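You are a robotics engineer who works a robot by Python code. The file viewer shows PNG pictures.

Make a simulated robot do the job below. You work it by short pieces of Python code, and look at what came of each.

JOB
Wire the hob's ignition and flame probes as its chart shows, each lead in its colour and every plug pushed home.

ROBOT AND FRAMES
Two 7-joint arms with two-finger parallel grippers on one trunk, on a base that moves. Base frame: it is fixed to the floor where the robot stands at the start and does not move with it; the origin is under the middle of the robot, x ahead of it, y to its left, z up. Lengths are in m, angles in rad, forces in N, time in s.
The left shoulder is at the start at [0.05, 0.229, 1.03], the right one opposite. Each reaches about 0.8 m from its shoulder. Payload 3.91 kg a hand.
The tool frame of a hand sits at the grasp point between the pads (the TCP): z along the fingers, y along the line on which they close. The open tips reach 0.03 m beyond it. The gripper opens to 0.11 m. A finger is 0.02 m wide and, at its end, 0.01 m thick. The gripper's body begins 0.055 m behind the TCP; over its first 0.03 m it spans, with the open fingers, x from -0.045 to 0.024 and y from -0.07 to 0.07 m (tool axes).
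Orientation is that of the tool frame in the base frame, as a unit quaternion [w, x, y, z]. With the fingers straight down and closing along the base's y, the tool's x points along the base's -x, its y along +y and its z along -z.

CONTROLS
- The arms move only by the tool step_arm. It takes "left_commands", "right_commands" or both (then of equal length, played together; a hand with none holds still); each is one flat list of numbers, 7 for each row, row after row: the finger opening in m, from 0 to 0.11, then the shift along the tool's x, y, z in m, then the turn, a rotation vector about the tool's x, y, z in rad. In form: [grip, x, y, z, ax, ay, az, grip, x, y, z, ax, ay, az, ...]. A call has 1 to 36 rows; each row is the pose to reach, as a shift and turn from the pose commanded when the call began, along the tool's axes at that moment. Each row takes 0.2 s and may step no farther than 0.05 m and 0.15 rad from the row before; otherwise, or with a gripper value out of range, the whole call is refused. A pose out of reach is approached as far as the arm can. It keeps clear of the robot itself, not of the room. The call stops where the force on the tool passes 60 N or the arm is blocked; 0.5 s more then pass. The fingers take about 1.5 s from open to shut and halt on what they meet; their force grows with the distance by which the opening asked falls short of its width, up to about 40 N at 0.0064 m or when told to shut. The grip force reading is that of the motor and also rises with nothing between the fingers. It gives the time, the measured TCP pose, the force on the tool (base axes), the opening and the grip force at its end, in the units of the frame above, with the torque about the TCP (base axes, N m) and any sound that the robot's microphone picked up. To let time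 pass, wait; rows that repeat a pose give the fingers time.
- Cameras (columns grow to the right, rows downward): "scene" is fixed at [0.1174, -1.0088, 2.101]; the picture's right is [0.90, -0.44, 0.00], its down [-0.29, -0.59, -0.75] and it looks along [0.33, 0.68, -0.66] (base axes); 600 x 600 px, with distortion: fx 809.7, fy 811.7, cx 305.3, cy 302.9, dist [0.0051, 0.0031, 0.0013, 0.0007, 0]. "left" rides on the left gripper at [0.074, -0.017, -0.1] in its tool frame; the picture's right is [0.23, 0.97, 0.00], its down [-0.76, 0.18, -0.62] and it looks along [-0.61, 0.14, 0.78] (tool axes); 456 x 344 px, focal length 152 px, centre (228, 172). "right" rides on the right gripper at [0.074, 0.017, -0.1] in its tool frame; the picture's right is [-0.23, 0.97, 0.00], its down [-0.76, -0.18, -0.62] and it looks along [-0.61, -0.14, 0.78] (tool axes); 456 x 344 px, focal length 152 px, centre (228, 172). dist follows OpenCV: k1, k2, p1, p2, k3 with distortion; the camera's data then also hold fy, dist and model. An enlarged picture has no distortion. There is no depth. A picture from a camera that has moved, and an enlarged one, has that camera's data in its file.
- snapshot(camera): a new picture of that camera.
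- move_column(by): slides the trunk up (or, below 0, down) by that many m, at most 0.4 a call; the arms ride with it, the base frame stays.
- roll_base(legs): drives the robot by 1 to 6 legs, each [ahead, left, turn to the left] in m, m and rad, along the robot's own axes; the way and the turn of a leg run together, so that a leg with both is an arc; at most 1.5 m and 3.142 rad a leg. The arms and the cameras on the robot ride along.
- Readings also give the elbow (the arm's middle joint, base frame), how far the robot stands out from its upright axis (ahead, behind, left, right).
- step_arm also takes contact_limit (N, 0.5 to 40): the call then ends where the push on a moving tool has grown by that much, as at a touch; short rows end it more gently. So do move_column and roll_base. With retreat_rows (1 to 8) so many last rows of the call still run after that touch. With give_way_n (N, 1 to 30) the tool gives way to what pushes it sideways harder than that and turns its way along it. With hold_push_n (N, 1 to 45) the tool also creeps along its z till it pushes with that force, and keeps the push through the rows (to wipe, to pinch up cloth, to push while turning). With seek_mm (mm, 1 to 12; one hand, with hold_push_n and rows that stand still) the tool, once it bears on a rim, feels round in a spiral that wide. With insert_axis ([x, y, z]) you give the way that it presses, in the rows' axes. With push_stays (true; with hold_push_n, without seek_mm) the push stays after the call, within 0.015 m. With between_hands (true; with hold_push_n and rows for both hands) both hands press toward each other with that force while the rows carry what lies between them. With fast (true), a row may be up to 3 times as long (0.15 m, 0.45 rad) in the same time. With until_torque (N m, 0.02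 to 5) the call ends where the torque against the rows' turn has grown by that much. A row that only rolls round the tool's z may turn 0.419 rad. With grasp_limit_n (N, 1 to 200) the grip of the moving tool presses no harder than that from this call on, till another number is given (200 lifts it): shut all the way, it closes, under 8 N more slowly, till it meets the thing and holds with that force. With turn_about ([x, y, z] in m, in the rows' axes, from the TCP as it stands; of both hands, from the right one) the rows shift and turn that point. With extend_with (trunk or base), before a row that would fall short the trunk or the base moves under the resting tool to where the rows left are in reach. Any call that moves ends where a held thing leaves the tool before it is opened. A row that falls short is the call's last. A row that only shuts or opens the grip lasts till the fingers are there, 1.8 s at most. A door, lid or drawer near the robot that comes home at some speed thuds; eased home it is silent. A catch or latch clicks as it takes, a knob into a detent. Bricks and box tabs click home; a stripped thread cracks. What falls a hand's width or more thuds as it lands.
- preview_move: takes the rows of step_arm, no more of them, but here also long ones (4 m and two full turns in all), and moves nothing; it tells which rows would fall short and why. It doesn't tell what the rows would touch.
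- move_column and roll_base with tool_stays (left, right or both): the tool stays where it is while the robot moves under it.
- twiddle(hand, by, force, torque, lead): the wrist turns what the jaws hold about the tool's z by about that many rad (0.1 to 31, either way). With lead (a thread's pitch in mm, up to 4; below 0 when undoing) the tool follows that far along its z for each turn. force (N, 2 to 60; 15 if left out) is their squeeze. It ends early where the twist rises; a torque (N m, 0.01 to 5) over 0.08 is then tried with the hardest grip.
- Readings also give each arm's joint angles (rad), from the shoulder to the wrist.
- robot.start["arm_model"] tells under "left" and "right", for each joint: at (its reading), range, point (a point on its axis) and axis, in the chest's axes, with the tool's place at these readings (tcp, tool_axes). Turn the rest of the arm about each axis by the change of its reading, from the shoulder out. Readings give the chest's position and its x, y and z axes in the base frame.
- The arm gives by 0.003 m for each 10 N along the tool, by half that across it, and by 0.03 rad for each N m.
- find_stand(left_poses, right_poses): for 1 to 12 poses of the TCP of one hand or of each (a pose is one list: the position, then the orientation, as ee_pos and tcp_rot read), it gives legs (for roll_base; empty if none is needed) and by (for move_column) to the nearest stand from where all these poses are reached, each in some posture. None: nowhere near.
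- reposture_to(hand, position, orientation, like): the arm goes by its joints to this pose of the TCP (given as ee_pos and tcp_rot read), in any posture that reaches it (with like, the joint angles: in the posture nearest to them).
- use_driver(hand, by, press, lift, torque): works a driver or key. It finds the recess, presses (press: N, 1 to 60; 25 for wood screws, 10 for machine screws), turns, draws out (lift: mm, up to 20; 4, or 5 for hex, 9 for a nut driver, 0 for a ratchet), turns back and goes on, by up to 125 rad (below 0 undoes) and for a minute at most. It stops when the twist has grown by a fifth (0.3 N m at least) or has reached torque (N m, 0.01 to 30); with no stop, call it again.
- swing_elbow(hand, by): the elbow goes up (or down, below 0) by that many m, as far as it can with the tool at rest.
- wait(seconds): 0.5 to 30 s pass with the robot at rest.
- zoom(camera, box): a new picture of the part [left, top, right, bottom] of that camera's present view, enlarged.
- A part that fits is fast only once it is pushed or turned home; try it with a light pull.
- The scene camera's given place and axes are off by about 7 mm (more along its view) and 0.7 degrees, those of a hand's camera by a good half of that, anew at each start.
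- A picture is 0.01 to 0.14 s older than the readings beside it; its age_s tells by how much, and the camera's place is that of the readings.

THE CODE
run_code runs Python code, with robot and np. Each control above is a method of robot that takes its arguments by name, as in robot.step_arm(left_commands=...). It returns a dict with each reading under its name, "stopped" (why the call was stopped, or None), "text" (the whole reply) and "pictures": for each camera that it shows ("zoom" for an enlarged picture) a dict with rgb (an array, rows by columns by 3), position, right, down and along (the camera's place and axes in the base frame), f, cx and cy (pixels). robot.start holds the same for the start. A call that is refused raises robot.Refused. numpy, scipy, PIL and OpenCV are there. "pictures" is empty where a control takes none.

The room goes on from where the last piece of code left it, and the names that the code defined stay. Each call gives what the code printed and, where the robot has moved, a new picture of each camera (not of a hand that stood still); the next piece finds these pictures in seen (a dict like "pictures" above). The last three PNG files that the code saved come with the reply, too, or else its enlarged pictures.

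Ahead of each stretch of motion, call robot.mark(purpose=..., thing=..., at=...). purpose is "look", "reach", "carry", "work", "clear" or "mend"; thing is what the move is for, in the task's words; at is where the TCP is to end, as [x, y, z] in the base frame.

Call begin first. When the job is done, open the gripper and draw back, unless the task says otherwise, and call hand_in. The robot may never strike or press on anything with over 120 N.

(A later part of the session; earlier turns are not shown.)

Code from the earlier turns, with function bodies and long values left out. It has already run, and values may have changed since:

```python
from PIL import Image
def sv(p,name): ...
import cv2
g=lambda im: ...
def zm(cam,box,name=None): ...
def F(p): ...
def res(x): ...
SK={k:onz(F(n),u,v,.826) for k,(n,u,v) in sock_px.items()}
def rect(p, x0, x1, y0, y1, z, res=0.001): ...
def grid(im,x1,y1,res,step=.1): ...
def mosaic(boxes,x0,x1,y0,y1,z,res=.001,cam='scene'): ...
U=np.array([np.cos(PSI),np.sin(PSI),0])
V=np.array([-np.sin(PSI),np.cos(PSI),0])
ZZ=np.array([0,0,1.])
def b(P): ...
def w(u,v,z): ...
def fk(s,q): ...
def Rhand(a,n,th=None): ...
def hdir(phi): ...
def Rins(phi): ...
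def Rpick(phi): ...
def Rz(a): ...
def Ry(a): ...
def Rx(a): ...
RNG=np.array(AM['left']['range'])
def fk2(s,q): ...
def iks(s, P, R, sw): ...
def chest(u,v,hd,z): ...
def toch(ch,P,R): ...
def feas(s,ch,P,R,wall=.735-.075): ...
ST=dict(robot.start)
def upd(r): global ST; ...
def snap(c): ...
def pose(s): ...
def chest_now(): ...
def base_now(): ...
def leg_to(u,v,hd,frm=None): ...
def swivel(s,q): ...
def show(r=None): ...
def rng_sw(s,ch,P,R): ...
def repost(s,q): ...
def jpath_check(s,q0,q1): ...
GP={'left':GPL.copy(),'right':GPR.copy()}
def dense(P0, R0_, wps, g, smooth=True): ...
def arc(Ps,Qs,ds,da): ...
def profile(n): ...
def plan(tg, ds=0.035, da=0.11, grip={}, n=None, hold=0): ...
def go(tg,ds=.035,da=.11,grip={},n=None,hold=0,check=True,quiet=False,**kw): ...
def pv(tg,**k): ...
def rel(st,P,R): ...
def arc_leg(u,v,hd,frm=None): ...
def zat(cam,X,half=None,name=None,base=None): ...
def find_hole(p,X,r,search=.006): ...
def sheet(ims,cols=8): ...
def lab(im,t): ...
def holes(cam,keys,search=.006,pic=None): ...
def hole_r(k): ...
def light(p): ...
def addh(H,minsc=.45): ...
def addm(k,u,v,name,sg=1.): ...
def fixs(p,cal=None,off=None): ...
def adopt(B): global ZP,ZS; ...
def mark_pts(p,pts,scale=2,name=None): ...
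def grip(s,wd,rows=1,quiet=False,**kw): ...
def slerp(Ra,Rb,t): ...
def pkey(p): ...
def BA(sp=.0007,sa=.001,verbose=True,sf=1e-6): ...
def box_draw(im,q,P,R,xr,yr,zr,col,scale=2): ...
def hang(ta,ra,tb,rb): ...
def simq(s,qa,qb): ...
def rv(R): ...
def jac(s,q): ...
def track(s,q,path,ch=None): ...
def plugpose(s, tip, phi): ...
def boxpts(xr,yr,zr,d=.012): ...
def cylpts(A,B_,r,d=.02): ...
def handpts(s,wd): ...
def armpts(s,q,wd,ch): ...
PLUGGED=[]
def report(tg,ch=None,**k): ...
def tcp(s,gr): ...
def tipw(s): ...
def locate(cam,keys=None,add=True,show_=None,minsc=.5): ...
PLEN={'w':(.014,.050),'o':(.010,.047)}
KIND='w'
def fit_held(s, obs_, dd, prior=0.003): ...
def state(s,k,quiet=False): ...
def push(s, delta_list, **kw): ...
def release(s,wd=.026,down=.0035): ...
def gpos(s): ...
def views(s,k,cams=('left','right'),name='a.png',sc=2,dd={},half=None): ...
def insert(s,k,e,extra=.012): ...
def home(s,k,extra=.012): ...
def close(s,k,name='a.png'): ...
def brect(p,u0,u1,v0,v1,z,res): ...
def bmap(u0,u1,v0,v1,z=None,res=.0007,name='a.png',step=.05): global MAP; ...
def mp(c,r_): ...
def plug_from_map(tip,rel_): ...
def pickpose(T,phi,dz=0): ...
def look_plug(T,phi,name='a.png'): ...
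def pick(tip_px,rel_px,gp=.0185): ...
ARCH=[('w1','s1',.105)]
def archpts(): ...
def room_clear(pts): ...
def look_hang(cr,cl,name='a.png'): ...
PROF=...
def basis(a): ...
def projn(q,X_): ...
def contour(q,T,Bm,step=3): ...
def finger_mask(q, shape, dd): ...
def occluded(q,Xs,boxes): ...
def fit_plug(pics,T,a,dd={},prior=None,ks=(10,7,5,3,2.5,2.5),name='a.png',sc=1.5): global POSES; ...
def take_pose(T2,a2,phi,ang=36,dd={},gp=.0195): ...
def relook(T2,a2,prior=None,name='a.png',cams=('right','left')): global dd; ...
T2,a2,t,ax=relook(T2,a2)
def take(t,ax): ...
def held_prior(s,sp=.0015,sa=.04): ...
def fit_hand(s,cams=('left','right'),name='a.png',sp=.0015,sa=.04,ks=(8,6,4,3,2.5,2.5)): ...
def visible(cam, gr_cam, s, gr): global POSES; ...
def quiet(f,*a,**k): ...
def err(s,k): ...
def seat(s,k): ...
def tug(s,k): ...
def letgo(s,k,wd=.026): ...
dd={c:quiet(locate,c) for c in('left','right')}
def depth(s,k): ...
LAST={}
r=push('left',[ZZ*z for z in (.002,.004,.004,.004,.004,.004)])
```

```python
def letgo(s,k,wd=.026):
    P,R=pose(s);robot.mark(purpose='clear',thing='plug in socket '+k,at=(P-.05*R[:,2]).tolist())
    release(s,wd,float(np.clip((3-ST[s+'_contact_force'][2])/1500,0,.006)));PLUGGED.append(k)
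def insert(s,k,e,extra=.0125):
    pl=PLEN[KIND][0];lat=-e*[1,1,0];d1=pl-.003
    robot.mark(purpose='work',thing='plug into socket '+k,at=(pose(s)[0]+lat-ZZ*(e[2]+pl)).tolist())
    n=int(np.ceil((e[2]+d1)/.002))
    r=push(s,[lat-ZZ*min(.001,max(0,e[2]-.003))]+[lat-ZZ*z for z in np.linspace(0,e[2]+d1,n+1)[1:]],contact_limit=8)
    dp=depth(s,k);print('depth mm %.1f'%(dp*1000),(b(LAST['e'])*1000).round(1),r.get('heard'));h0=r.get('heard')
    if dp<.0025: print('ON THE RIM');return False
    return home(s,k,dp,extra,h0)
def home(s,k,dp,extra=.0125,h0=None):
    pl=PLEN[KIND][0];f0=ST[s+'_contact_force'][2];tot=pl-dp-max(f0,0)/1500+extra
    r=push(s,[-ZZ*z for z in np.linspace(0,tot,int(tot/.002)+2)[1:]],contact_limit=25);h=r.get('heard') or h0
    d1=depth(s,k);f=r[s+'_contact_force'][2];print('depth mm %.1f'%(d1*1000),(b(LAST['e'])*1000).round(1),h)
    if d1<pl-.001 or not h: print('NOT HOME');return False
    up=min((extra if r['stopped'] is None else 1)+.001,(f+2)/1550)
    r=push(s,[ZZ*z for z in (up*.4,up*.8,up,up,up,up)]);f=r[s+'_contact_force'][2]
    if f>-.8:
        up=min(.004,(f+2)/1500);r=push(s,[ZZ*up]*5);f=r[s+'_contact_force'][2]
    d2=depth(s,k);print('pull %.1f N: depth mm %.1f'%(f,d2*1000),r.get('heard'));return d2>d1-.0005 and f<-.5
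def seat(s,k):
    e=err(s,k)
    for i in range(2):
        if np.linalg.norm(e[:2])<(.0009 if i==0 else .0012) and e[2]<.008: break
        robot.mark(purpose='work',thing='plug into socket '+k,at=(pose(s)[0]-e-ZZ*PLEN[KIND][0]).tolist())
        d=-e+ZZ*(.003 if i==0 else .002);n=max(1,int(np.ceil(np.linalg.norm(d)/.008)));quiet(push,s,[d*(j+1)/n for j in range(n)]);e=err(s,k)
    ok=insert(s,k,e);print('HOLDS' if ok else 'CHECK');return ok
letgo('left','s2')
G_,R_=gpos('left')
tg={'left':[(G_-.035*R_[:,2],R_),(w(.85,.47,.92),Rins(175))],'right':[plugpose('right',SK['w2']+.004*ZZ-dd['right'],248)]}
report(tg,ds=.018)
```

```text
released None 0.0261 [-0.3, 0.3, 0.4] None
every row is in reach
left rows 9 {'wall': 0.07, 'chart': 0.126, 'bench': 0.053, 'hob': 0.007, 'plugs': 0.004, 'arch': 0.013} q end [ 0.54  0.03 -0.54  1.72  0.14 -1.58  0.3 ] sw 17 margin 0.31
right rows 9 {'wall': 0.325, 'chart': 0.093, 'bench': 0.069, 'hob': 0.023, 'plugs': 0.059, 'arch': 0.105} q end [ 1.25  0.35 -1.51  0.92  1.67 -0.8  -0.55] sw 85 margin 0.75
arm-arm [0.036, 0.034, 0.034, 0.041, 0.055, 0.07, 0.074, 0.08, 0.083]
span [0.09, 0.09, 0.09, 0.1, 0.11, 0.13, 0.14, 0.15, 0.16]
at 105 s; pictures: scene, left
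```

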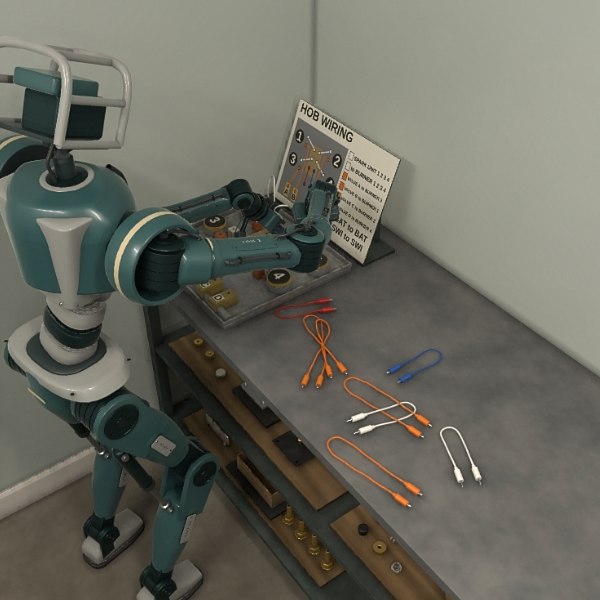

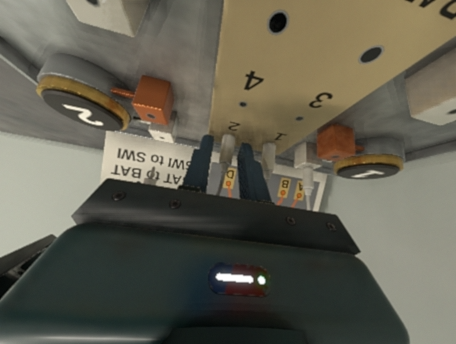

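```python
r=go(tg,ds=.018,quiet=True);print(r['stopped'],r['left_contact_force'])
dd={c:quiet(locate,c) for c in('left','right')};T,a=fit_hand('right',name='b.png');ok=seat('right','w2');close('right','w2')
```

```text
None [0.2, 0.3, 0.5]
plug tip [0.9769 0.3929 0.8298] axis [-0.002 -0.004 -1.   ] inliers 119/158 sd [0.15 0.16 0.12] [0.4 0.3]
right held tip [12.9  0.2 51.5] was [12.8  0.  51.5] angle 35.5 was 35.1 ay -0.001
right w2 tip-socket mm [-0.56 -1.    5.01]
right w2 tip-socket mm [ 0.61 -0.29  2.64]
stopped: None | F [ 0.5 -1.9  3.8] T [-0.02, -0.12, -0.02] w 0.0107 {}
depth mm 7.5 [-0.1 -0.1 -7.5] None
stopped: None | F [-4.7 -7.2 22.4] T [0.2, 0.01, 0.01] w 0.0107 {'heard': 'snap'}
depth mm 14.1 [  0.1   0.4 -14.1] snap
stopped: None | F [ 2.8 -0.   0. ] T [0.02, -0.16, -0.03] w 0.0107 {}
stopped: None | F [ 2.1  0.2 -1.4] T [0.0, -0.12, -0.07] w 0.0107 {}
pull -1.4 N: depth mm 14.3 None
HOLDS
at 114 s; pictures: scene, right, left, b.png, a.png
```

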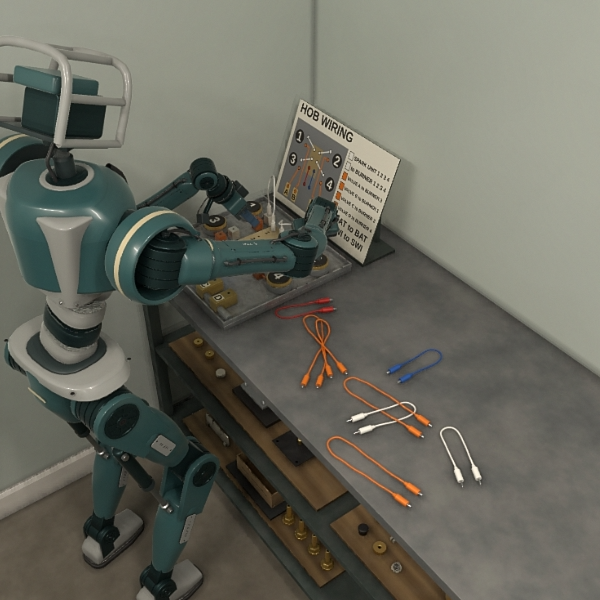

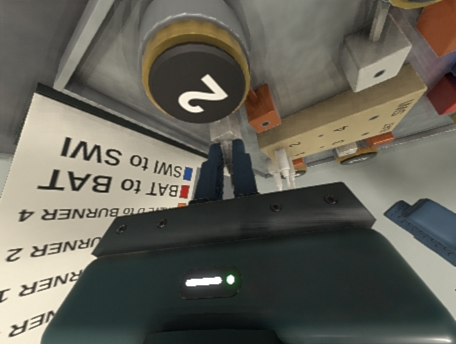

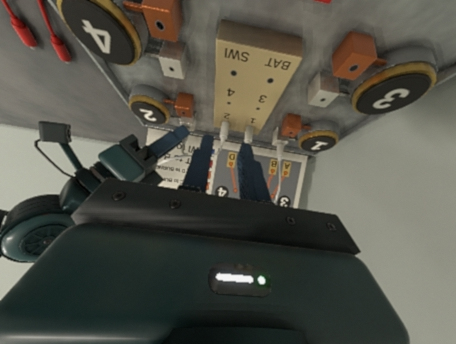

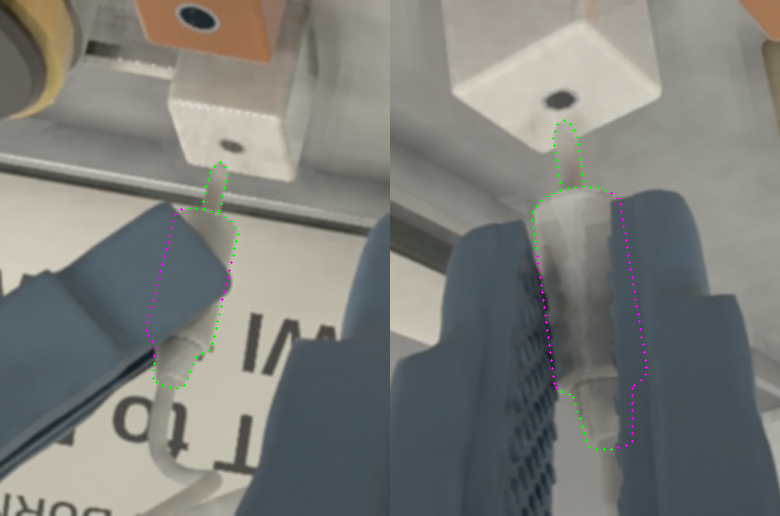

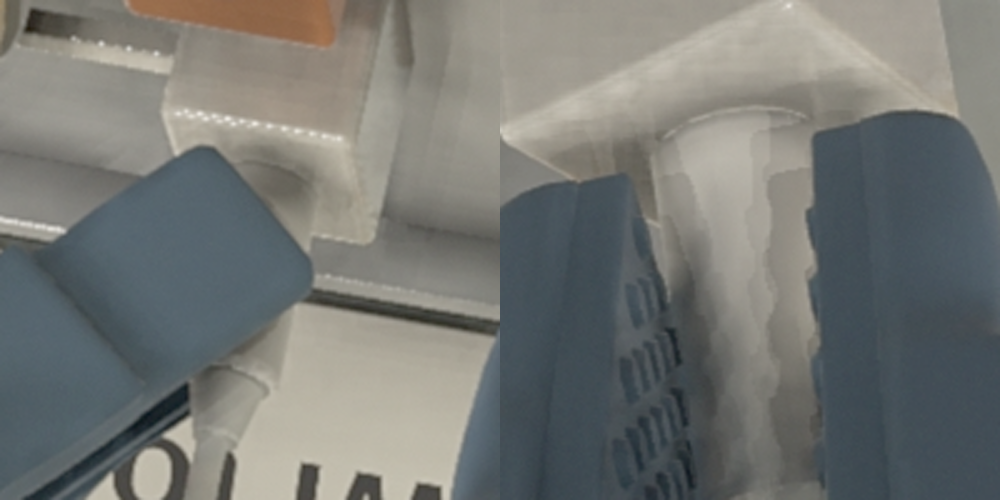

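```python
letgo('right','w2',.028);ARCH.append(('s2','w2',.105))
G_,R_=gpos('right');r=go({'right':[(G_-.06*R_[:,2],R_)]},ds=.02,quiet=True);print(r['stopped'],r['right_contact_force'])
T,phi=plug_from_map((612,486),(627,415));Gp,Rp=pickpose(T,phi,.025)
def try_stand(st,wps,s='right',q0=None):
    ch=chest(*st,1.2);q0=np.array(ST[s+'_joint angles']) if q0 is None else q0;P,R=fk2(s,q0)[:2]
    Ps,Qs=dense(ch[0]+ch[1]@P,ch[1]@R,wps,GP[s]);path=list(zip(Ps[::8],Qs[::8]))+[(Ps[-1],Qs[-1])];Q=track(s,q0,path,ch)
    e=max(np.linalg.norm(ch[0]+ch[1]@fk2(s,q)[0]-p_[0]) for q,p_ in zip(Q,path))
    print(st,'err %.3f'%e,'margin %.2f'%np.minimum(Q-RNG[:,0],RNG[:,1]-Q).min(),'q',Q[-1].round(2),'sw %.0f'%swivel(s,Q[-1]));return Q
for st in((.32,.15,12),(.32,.05,12),(.32,-.05,12),(.33,.05,25)): try_stand(st,[(Gp+.05*ZZ,Rp),(Gp-.025*ZZ,Rp)])
sv(zm('scene',[220,150,340,270]),'a.png')
```

```text
released None 0.0285 [0.1, 0.4, 0.7] None
None [-0.4, -0.8, -0.4]
tip [ 0.6898 -0.1284  0.7874] L 0.0508 phi 168.1
(0.32, 0.15, 12) err 0.000 margin 0.16 q [ 1.12  0.82 -1.84  0.93  2.12 -1.78  0.43] sw 114
(0.32, 0.05, 12) err 0.000 margin 0.25 q [ 1.13  0.68 -1.8   1.02  2.17 -1.71  0.64] sw 107
(0.32, -0.05, 12) err 0.000 margin 0.31 q [ 1.12  0.48 -1.75  0.95  2.19 -1.67  0.79] sw 100
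(0.33, 0.05, 25) err 0.000 margin 0.38 q [ 1.08  1.06 -1.84  1.32  2.23 -1.54  0.67] sw 116
at 116 s; pictures: scene, right, a.png
```

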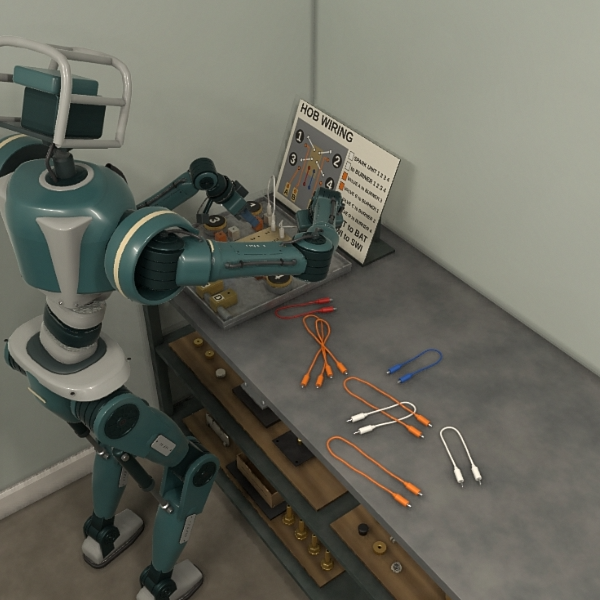

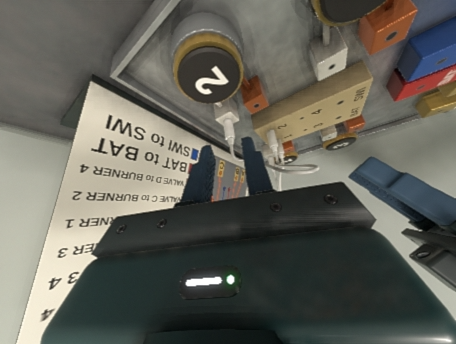

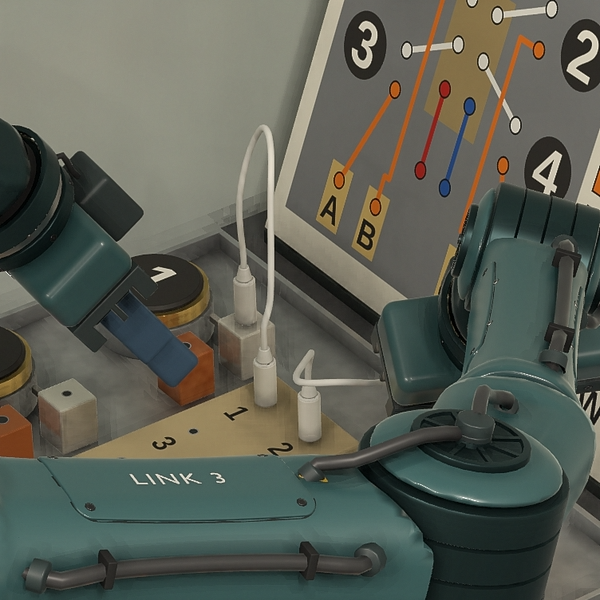

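```python
pl=zm('left',[165,95,285,186],'dl');pr=zm('right',[205,95,345,200],'dr')
Image.fromarray(np.hstack([cv2.resize(g(p['rgb']),None,fx=1.5,fy=1.5,interpolation=cv2.INTER_CUBIC) for p in(pl,pr)])).save('a.png')
```

```text
at 116 s; pictures: a.png
```

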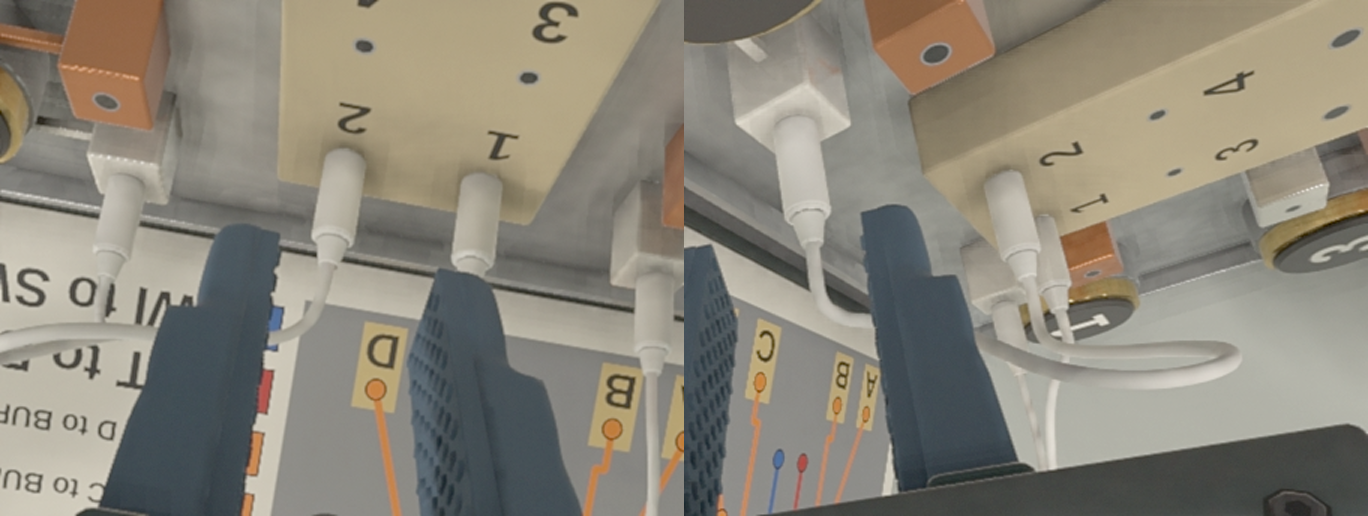

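```python
robot.mark(purpose='reach',thing='third white lead',at=tcp('right',(Gp,Rp)))
def roll(*sts,**k):
    frm=base_now();legs=[]
    for st in sts: legs.append(arc_leg(*st,frm=frm));frm=st
    r=robot.roll_base(legs=legs,**k);upd(r);print('rolled',r['stopped'],r.get('heard'),np.round(base_now(),3));return r
roll((.325,.08,12))
tg={'right':[(w(.82,-.02,.92),slerp(Rins(215),Rpick(215),.5)),(Gp+.03*ZZ,Rp),(Gp,Rp)]}
report(tg,ds=.04,da=.14)
r=go(tg,ds=.04,da=.14,grip={'right':.03},quiet=True);look_plug(T,phi);sv(zm('scene',[230,165,340,275],'hob'),'b.png')
```

```text
rolled None None [ 0.324  0.08  11.839]
every row is in reach
right rows 18 {'wall': 0.6, 'chart': 9.0, 'bench': 0.026, 'hob': 9.0, 'plugs': 0.263, 'arch': 0.267} q end [ 1.19  0.79 -1.83  1.13  2.17 -1.72  0.65] sw 109 margin 0.27
arm-arm [0.101, 0.096, 0.094, 0.096, 0.101, 0.109, 0.119, 0.13, 0.142, 0.154, 0.168, 0.185, 0.205, 0.226, 0.246, 0.264, 0.279, 0.282]
at 123 s; pictures: scene, right, left, a.png, b.png
```

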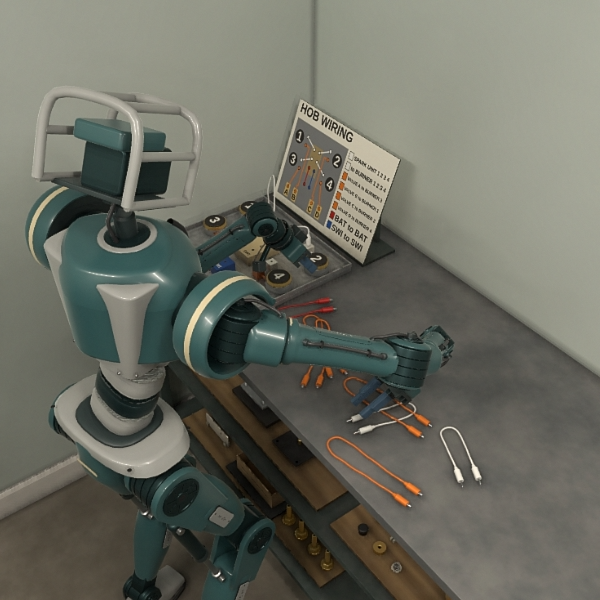

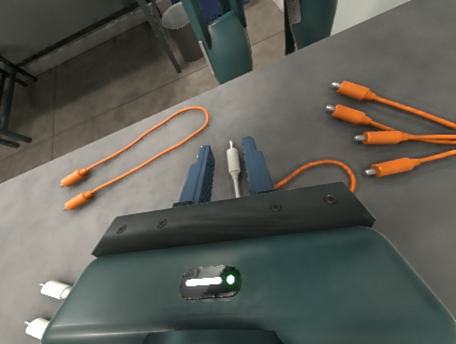

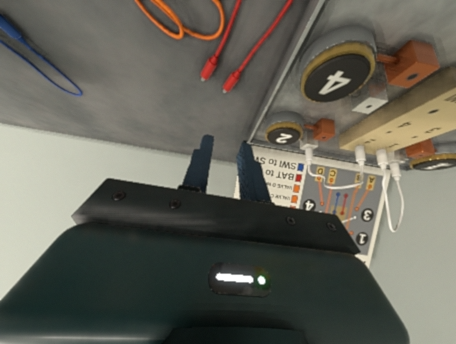

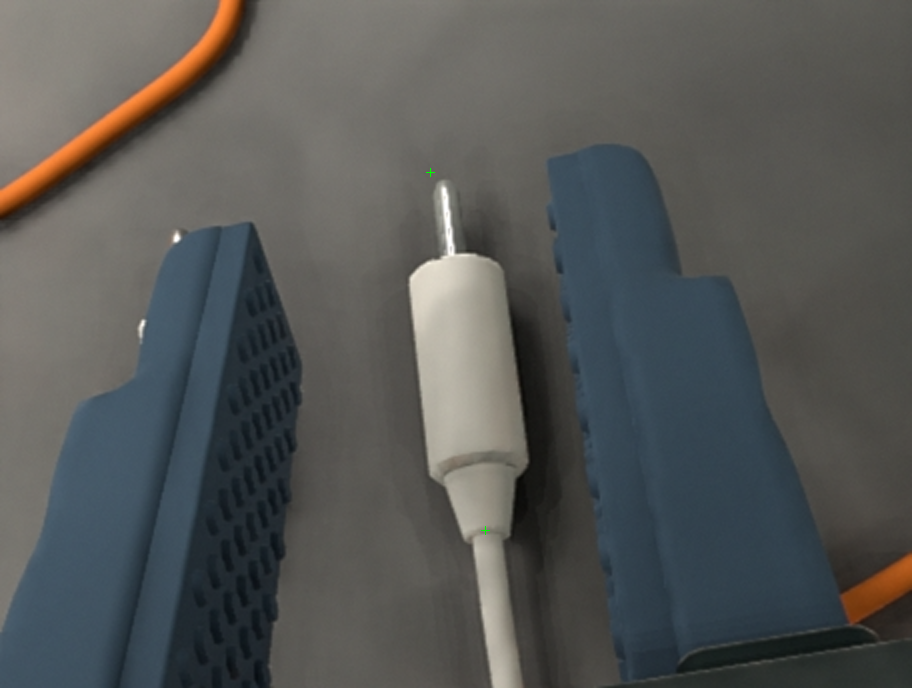

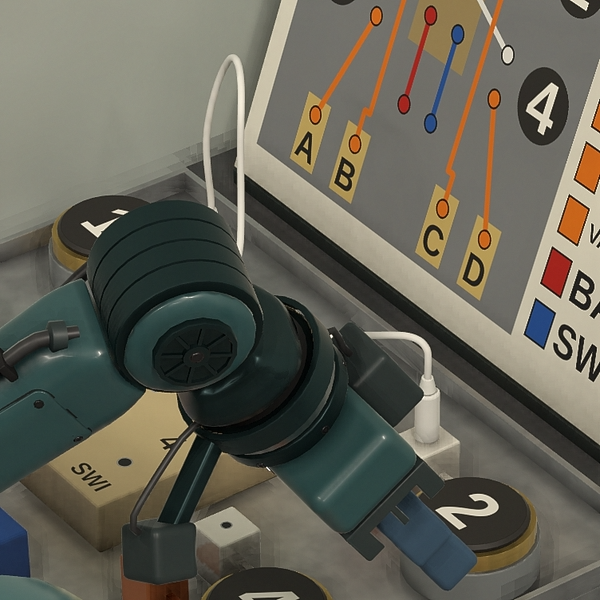

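```python
G,R,a=pick((444,181),(488,538))
robot.mark(purpose='carry',thing='third white lead',at=tcp('right',(w(.835,.06,1.136),Rins(268))))
Rb=Rins(255)
tg={'right':[(G+.03*ZZ,R),(w(.80,-.12,.93),slerp(R,Rb,.5)),(w(.82,-.11,1.03),slerp(R,Rb,.85))]}
report(tg,ds=.022,da=.1);r=go(tg,ds=.022,da=.1,quiet=True)
sv(zm('scene',[310,310,470,470]),'b.png')
```

```text
tip [ 0.6918 -0.1272  0.7874] L 0.0493 phi 166.5
down: stopped in row 6 (right hand): the force on the tool changed by as much as was asked; the commanded pose now lies on the row's line, as far along as the tool got
width 0.0107 grip 39.9 F [-0.3, 1.0, -0.2]
C1 z 0.7813
{'tip': array([0.0129, 0.    , 0.052 ]), 'ax': array([0.5731, 0.    , 0.8195])}
every row is in reach
right rows 21 {'wall': 0.808, 'chart': 9.0, 'bench': 0.009, 'hob': 9.0, 'plugs': 0.5, 'arch': 0.502} q end [ 1.53  1.31 -1.45  1.89  1.87 -1.31 -0.32] sw 87 margin 0.29
arm-arm [0.286, 0.282, 0.276, 0.272, 0.269, 0.266, 0.262, 0.257, 0.255, 0.253, 0.253, 0.255, 0.257, 0.26, 0.263, 0.268, 0.274, 0.276, 0.275, 0.275, 0.275]
at 131 s; pictures: scene, right, a.png, b.png
```

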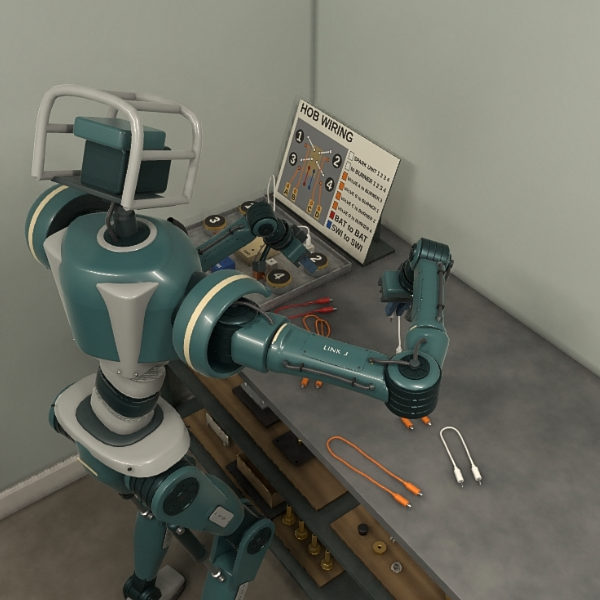

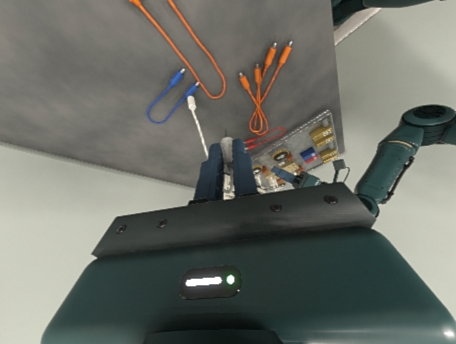

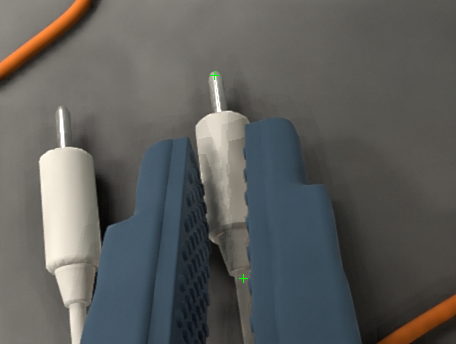

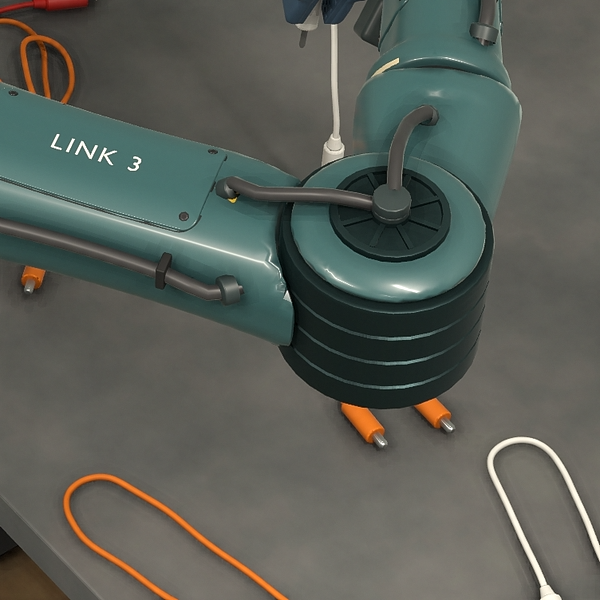

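```python
tg={'right':[(w(.825,.0,1.11),Rins(262)),(w(.825,.13,1.13),Rins(268))],'left':[(w(.795,.17,.945),Rins(160))]}
robot.mark(purpose='reach',thing='third white lead, hanging plug',at=tcp('left',tg['left'][-1]))
report(tg,ds=.03);r=go(tg,ds=.03,grip={'left':.04},quiet=True)
```

```text
every row is in reach
left rows 11 {'wall': 0.308, 'chart': 0.292, 'bench': 0.127, 'hob': 0.143, 'plugs': 0.189, 'arch': 0.185} q end [ 0.49  0.04 -0.63  1.93  0.26 -1.68  0.21] sw 18 margin 0.32
right rows 11 {'wall': 0.594, 'chart': 9.0, 'bench': 0.244, 'hob': 9.0, 'plugs': 0.393, 'arch': 0.349} q end [ 1.63  0.69 -1.33  1.69  1.84 -1.26 -0.31] sw 81 margin 0.61
arm-arm [0.264, 0.243, 0.219, 0.196, 0.176, 0.154, 0.132, 0.115, 0.097, 0.086, 0.082]
span [0.35, 0.33, 0.31, 0.29, 0.27, 0.25, 0.23, 0.21, 0.2, 0.19, 0.19]
at 135 s; pictures: scene, right, left
```

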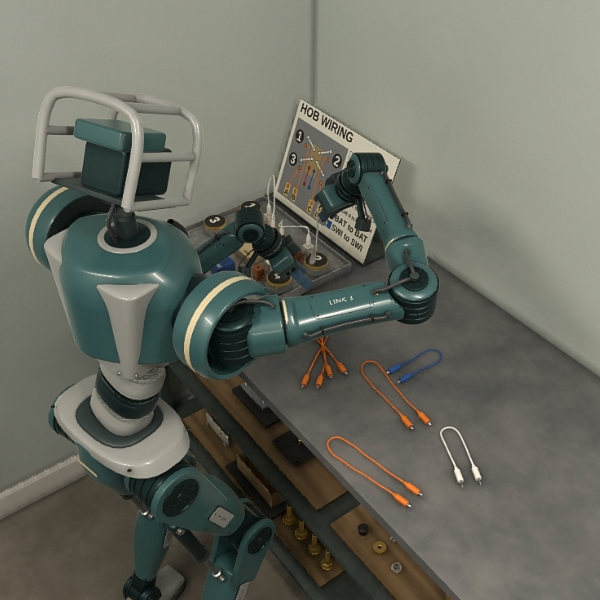

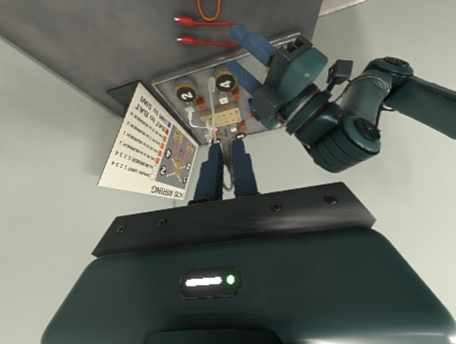

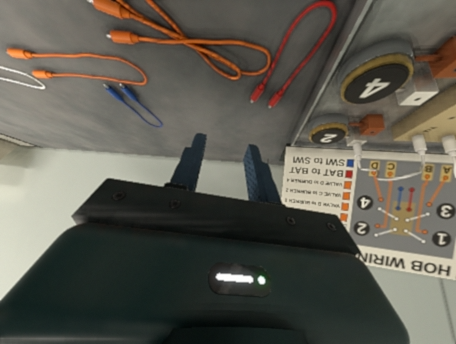

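```python
def look_hang(G2,name='a.png'):
    pr=zat('right',G2,half=70,name='dr');pl=zat('left',G2,half=70,name='dl')
    Image.fromarray(np.hstack([g(p['rgb']) for p in(pr,pl)])).save(name)
look_hang(w(.855,.145,.95))
```

```text
at 137 s; pictures: a.png
```

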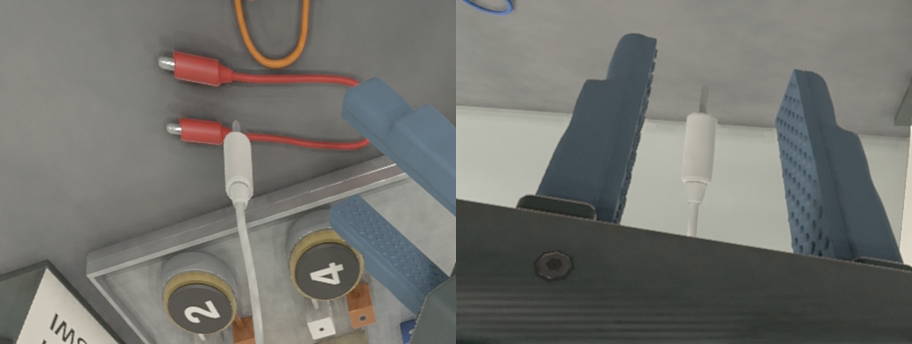

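```python
def fetch(tr,rr,tl,rl,phi,ang=36):
    global T2,a2,t,ax
    T2,a2=hang((F('dr'),*tr),(F('dr'),*rr),(F('dl'),tl[0]-456,tl[1]),(F('dl'),rl[0]-456,rl[1]))
    T0=T2.copy();T2,a2,t,ax=quiet(relook,T2,a2,name='b.png');print('fit moved it by',(b(T2-T0)*1000).round(1),'axis',b(a2).round(3))
    G2,RL=take_pose(T2,a2,phi,ang,dd);robot.mark(purpose='reach',thing='hanging plug',at=tcp('left',(G2,RL)))
    d0=(gpos('left')[0]-G2)@hdir(phi);tg={'left':([(G2+.03*hdir(phi),RL)] if d0>.035 else [])+[(G2,RL)]}
    r=go(tg,ds=.018,quiet=True);T2,a2,t,ax=relook(T2,a2);gp=t-ax*(PLEN[KIND][0]+.0195)
    if abs(gp[0])<.004 and abs(gp[2]-.02)<.003 and abs(gp[1])<.006 and 31<np.degrees(np.arctan2(ax[0],ax[2]))<42: take(t,ax);return True
    print('NOT CLOSED');return False
_loc=locate
def locate(cam,keys=None,add=True,show_=None,minsc=.5):
    try: return _loc(cam,keys,add,show_,minsc)
    except ValueError: return np.zeros(3)
ok=fetch((236,121),(240,204),(705,86),(695,203),160)
```

```text
tip [0.8503 0.1495 0.9134] [0.0002 0.0002] relief [0.8532 0.1521 0.9629] [0.0001 0.0001] L 0.0497 axis [-0.0592 -0.0523 -0.9969]
fit moved it by [-0.3  0.2  0.5] axis [-0.054 -0.045 -0.998]
left located by [('o2', 0.1)] shift mm [-0.14  0.68  0.49]
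right located by [('C', 0.7), ('o1', 0.3), ('o2', 0.6)] shift mm [-0.58 -0.23 -0.19]
plug tip [0.8504 0.1484 0.9137] axis [-0.039 -0.06  -0.997] inliers 162/234 sd [0.42 0.1  0.17] [0.3 0.6]
in left hand: tip [19.8 -1.8 47.6] angle 34.7 ay -0.005 grip pt [ 0.8 -1.6 20.1]
width 0.0107 40.0
at 140 s; pictures: scene, left, b.png, a.png
```

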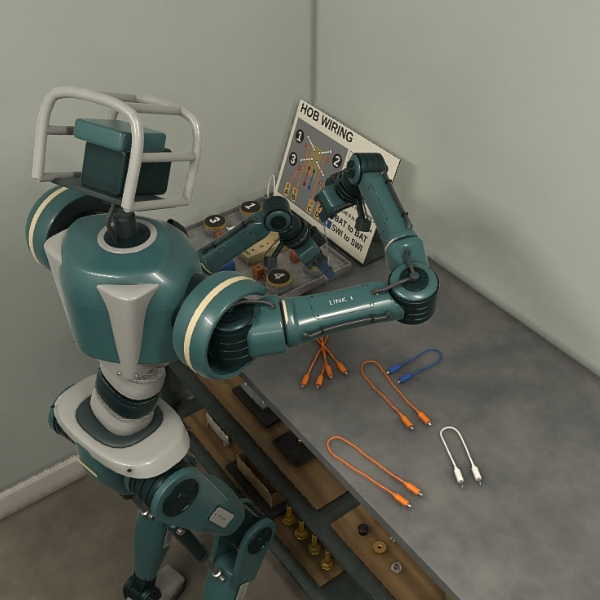

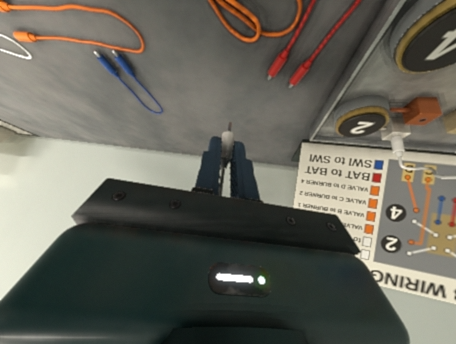

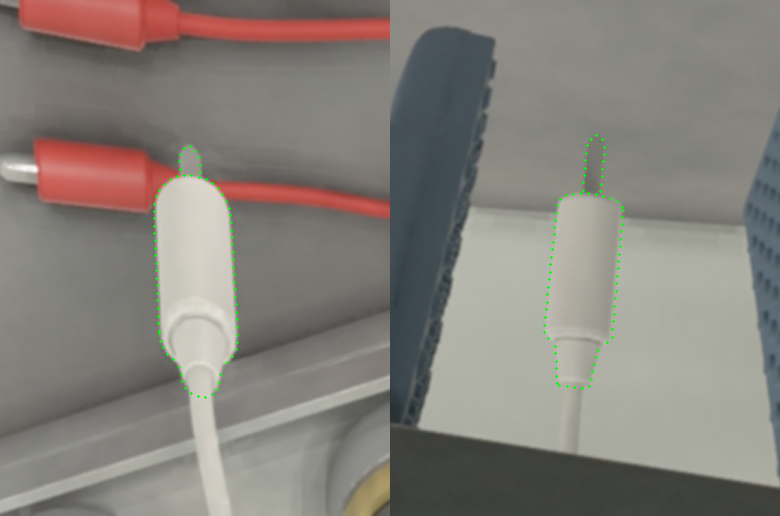

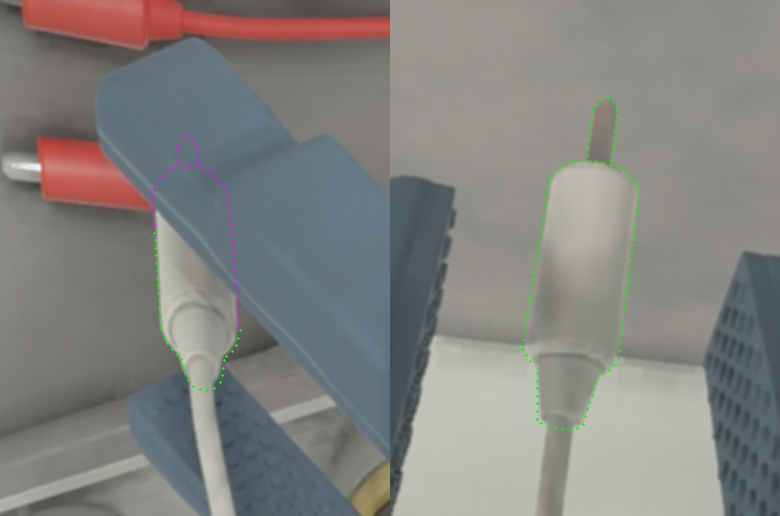

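```python
PROF['w'][1]=[(.014,.0058),(.0146,.00628),(.0404,.00628),(.041,.0058)]
robot.mark(purpose='carry',thing='white lead to burner 3 and spark unit 3',at=tcp('left',plugpose('left',SK['w3']+.006*ZZ,175)))
roll((.322,.29,12))
LOOPS=[[SK['s2']+.036*ZZ,SK['s2']+.06*ZZ,w(.92,.43,.888),w(.885,.385,.89),w(.93,.39,.89),SK['w2']+.06*ZZ,SK['w2']+.036*ZZ]];ARCH=[('w1','s1',.105)]
_ap=archpts
def archpts():
    o=list(_ap())
    for L in LOOPS:
        for p0,p1 in zip(L[:-1],L[1:]): o+=list(np.linspace(p0,p1,8))
    return np.array(o)
L_=plugpose('left',SK['w3']+.006*ZZ,175);R_=plugpose('right',SK['s3']+.085*ZZ-.045*V,245)
print(visible('right',R_,'left',L_),visible('left',L_,'right',R_))
tg={'left':[plugpose('left',SK['w3']+.08*ZZ-.02*U-.08*V,170),plugpose('left',SK['w3']+.03*ZZ,175),L_],'right':[(w(.86,.35,1.08),Rins(262)),R_]}
report(tg,ds=.03);sv(zm('scene',[230,165,340,275],'hob'),'b.png')
```

```text
rolled None None [ 0.323  0.288 12.24 ]
[1 1 1 0 0 0 0] [0 0 0 0 0 0 0]
every row is in reach
left rows 10 {'wall': 0.029, 'chart': 0.206, 'bench': 0.07, 'hob': 0.025, 'plugs': 0.083, 'arch': 0.054} q end [ 0.46  0.26 -0.35  1.63  0.37 -1.37  0.08] sw 23 margin 0.37
right rows 10 {'wall': 0.256, 'chart': 0.199, 'bench': 0.149, 'hob': 0.103, 'plugs': 0.078, 'arch': 0.048} q end [ 1.44  0.3  -1.64  1.34  1.37 -0.83  0.17] sw 90 margin 0.70
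arm-arm [0.049, 0.055, 0.067, 0.068, 0.07, 0.073, 0.075, 0.078, 0.076, 0.072]
span [0.18, 0.17, 0.16, 0.15, 0.14, 0.15, 0.15, 0.15, 0.15, 0.14]
at 142 s; pictures: scene, right, left, b.png
```

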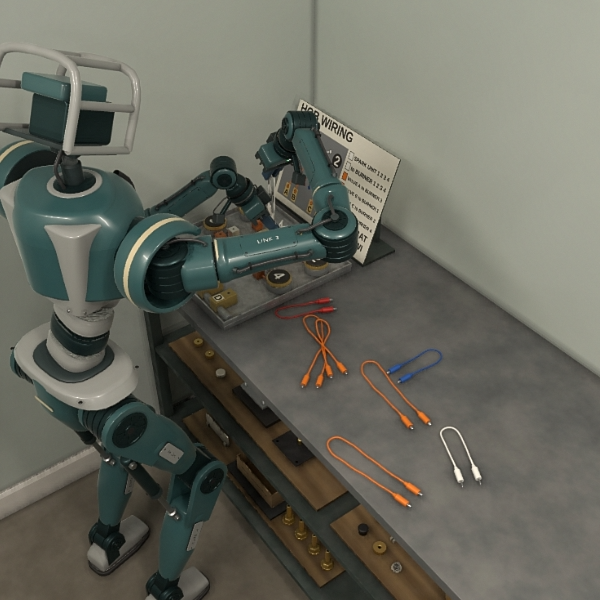

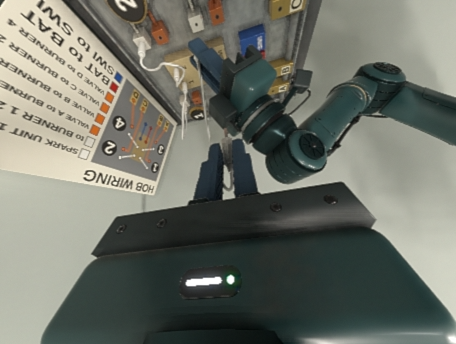

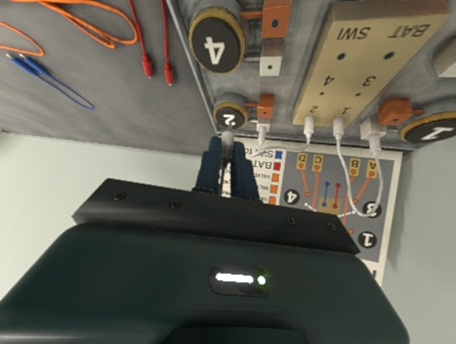

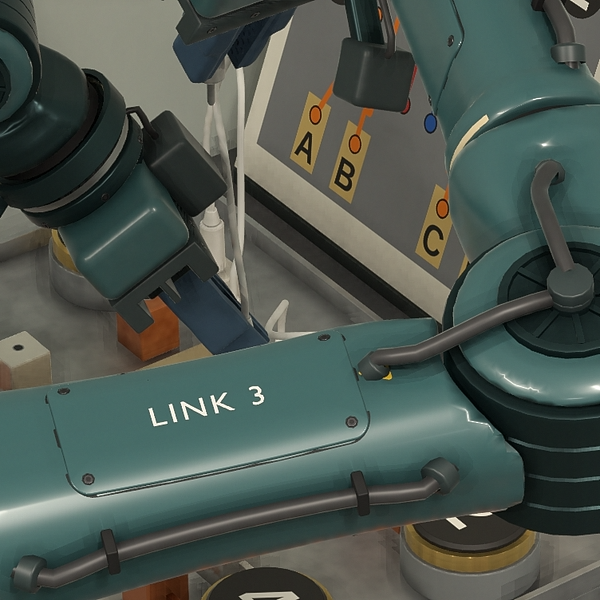

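```python
L_=plugpose('left',SK['w3']+.005*ZZ,180);R_=plugpose('right',SK['s3']+.075*ZZ-.04*V,243)
tg={'left':[plugpose('left',SK['w3']+.08*ZZ-.02*U-.08*V,172),plugpose('left',SK['w3']+.03*ZZ,180),L_],'right':[(w(.86,.35,1.08),Rins(262)),R_]}
r=go(tg,ds=.03,quiet=True);print(r['stopped'],b(np.array(r['left_elbow'])))
dd={c:locate(c) for c in('left','right')};T,a=fit_hand('left');e=err('left','w3')
```

```text
None [0.4587 0.6221 0.9329]
left located by [('o3', 0.4), ('w3', 0.2), ('s3', 0.1), ('s4', 0.1), ('sbat', 0.4), ('sswi', 0.8), ('o2', 0.4), ('w4', 0.3)] shift mm [ 0.14 -0.11  1.78]
right located by [('A', 0.9), ('B', 1.3), ('bat', 1.0), ('o3', 0.5), ('w3', 1.0), ('o1', 1.0), ('s3', 0.3), ('s4', 0.3), ('sbat', 0.3), ('sswi', 0.2), ('o2', 0.8)] shift mm [ 1.02  0.77 -0.58]
plug tip [0.8595 0.5772 0.8303] axis [-0.016  0.006 -1.   ] inliers 136/144 sd [0.14 0.1  0.13] [0.3 0.4]
left held tip [19.6 -0.1 48.8] was [19.8  0.  47.6] angle 35.8 was 34.7 ay 0.002
left w3 tip-socket mm [ 2.22 -0.81  5.55]
at 145 s; pictures: scene, right, left, a.png
```

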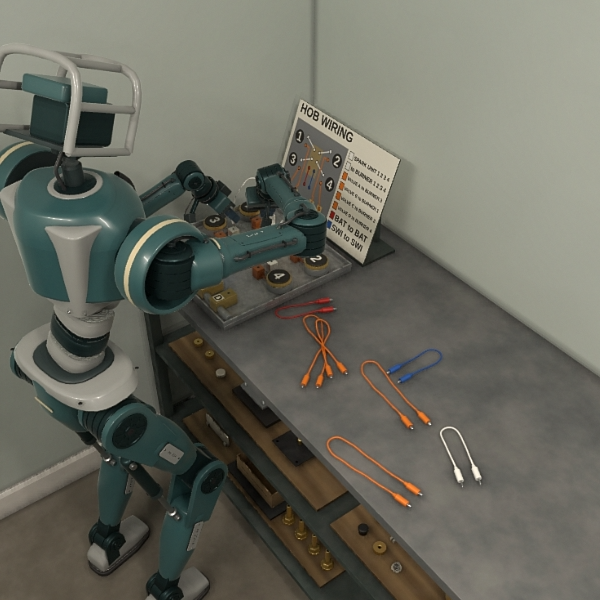

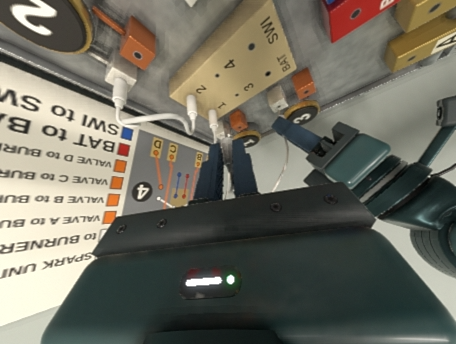

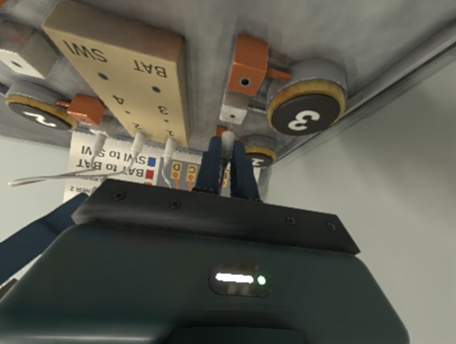

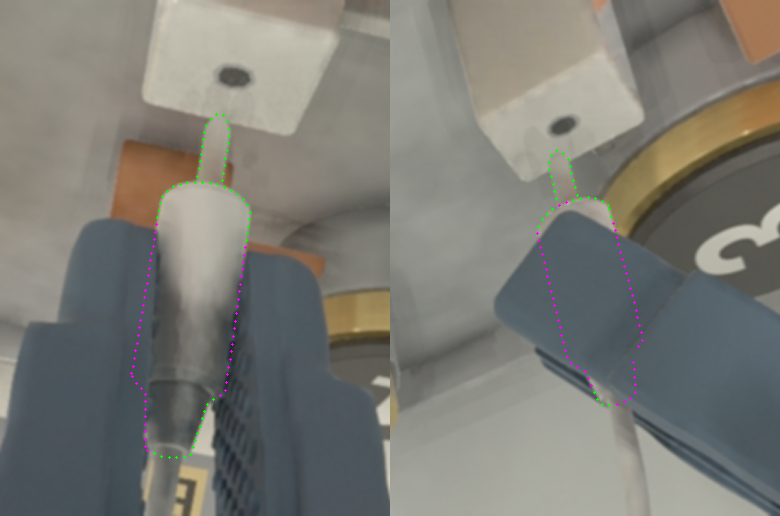

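```python
ok=seat('left','w3');close('left','w3')
if ok:
    letgo('left','w3');G_,R_=gpos('left')
    tg={'left':[(G_-.035*R_[:,2],R_),(w(.78,.555,.92),Rins(175))],'right':[plugpose('right',SK['s3']+.03*ZZ-.008*V,238),plugpose('right',SK['s3']+.004*ZZ,236)]}
    report(tg,ds=.018)
```

```text
left w3 tip-socket mm [ 2.22 -0.81  5.55]
left w3 tip-socket mm [-0.54  0.24  3.34]
stopped: None | F [0.5 1.  4.5] T [0.12, -0.06, 0.02] w 0.0107 {}
depth mm 7.6 [-0.   0.1 -7.6] None
stopped: None | F [-3.9  1.5 19.9] T [0.08, 0.03, 0.02] w 0.0107 {'heard': 'snap'}
depth mm 14.3 [  0.3   0.  -14.3] snap
stopped: None | F [2.9 1.3 0.7] T [0.06, -0.12, 0.01] w 0.0107 {}
stopped: None | F [ 2.7 -0.7  0.3] T [0.02, -0.14, -0.02] w 0.0107 {}
pull 0.3 N: depth mm 14.1 None
CHECK
at 152 s; pictures: scene, left, a.png
```

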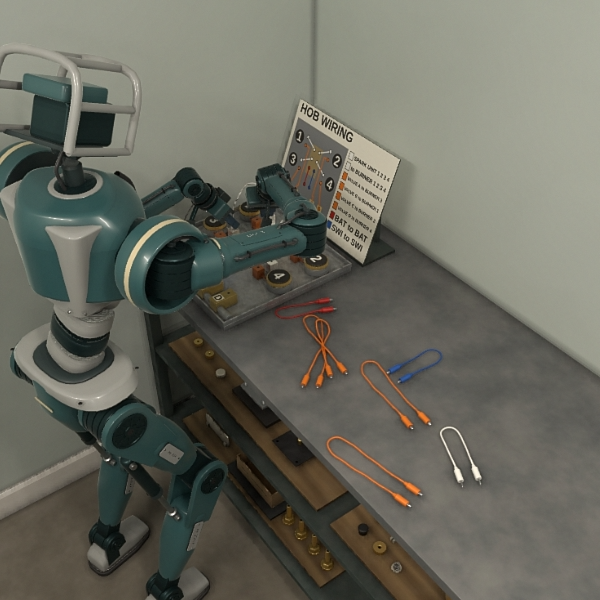

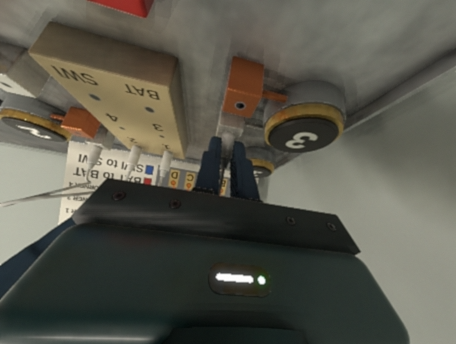

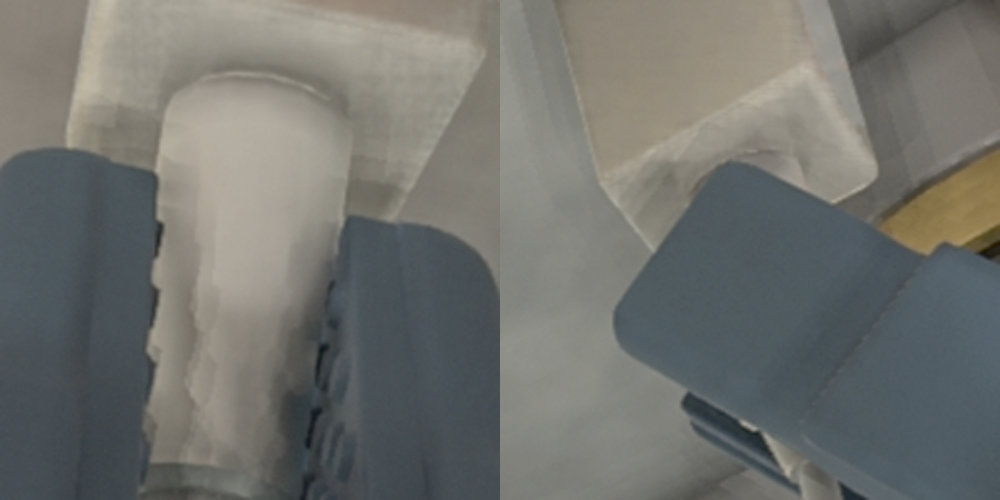

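```python
r=push('left',[ZZ*.001+.0005*U]*5);d=depth('left','w3');print(d,r.get('heard'))
Image.fromarray(np.zeros((8,8,3),np.uint8)).save('a.png')
```

```text
stopped: None | F [ 4.2  0.1 -0.5] T [0.03, -0.16, 0.0] w 0.0107 {}
0.014142709807181464 None
at 153 s; pictures: scene, a.png
```

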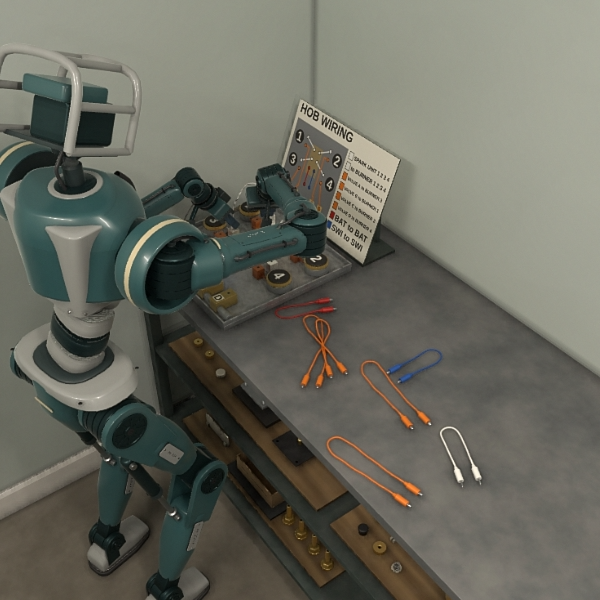

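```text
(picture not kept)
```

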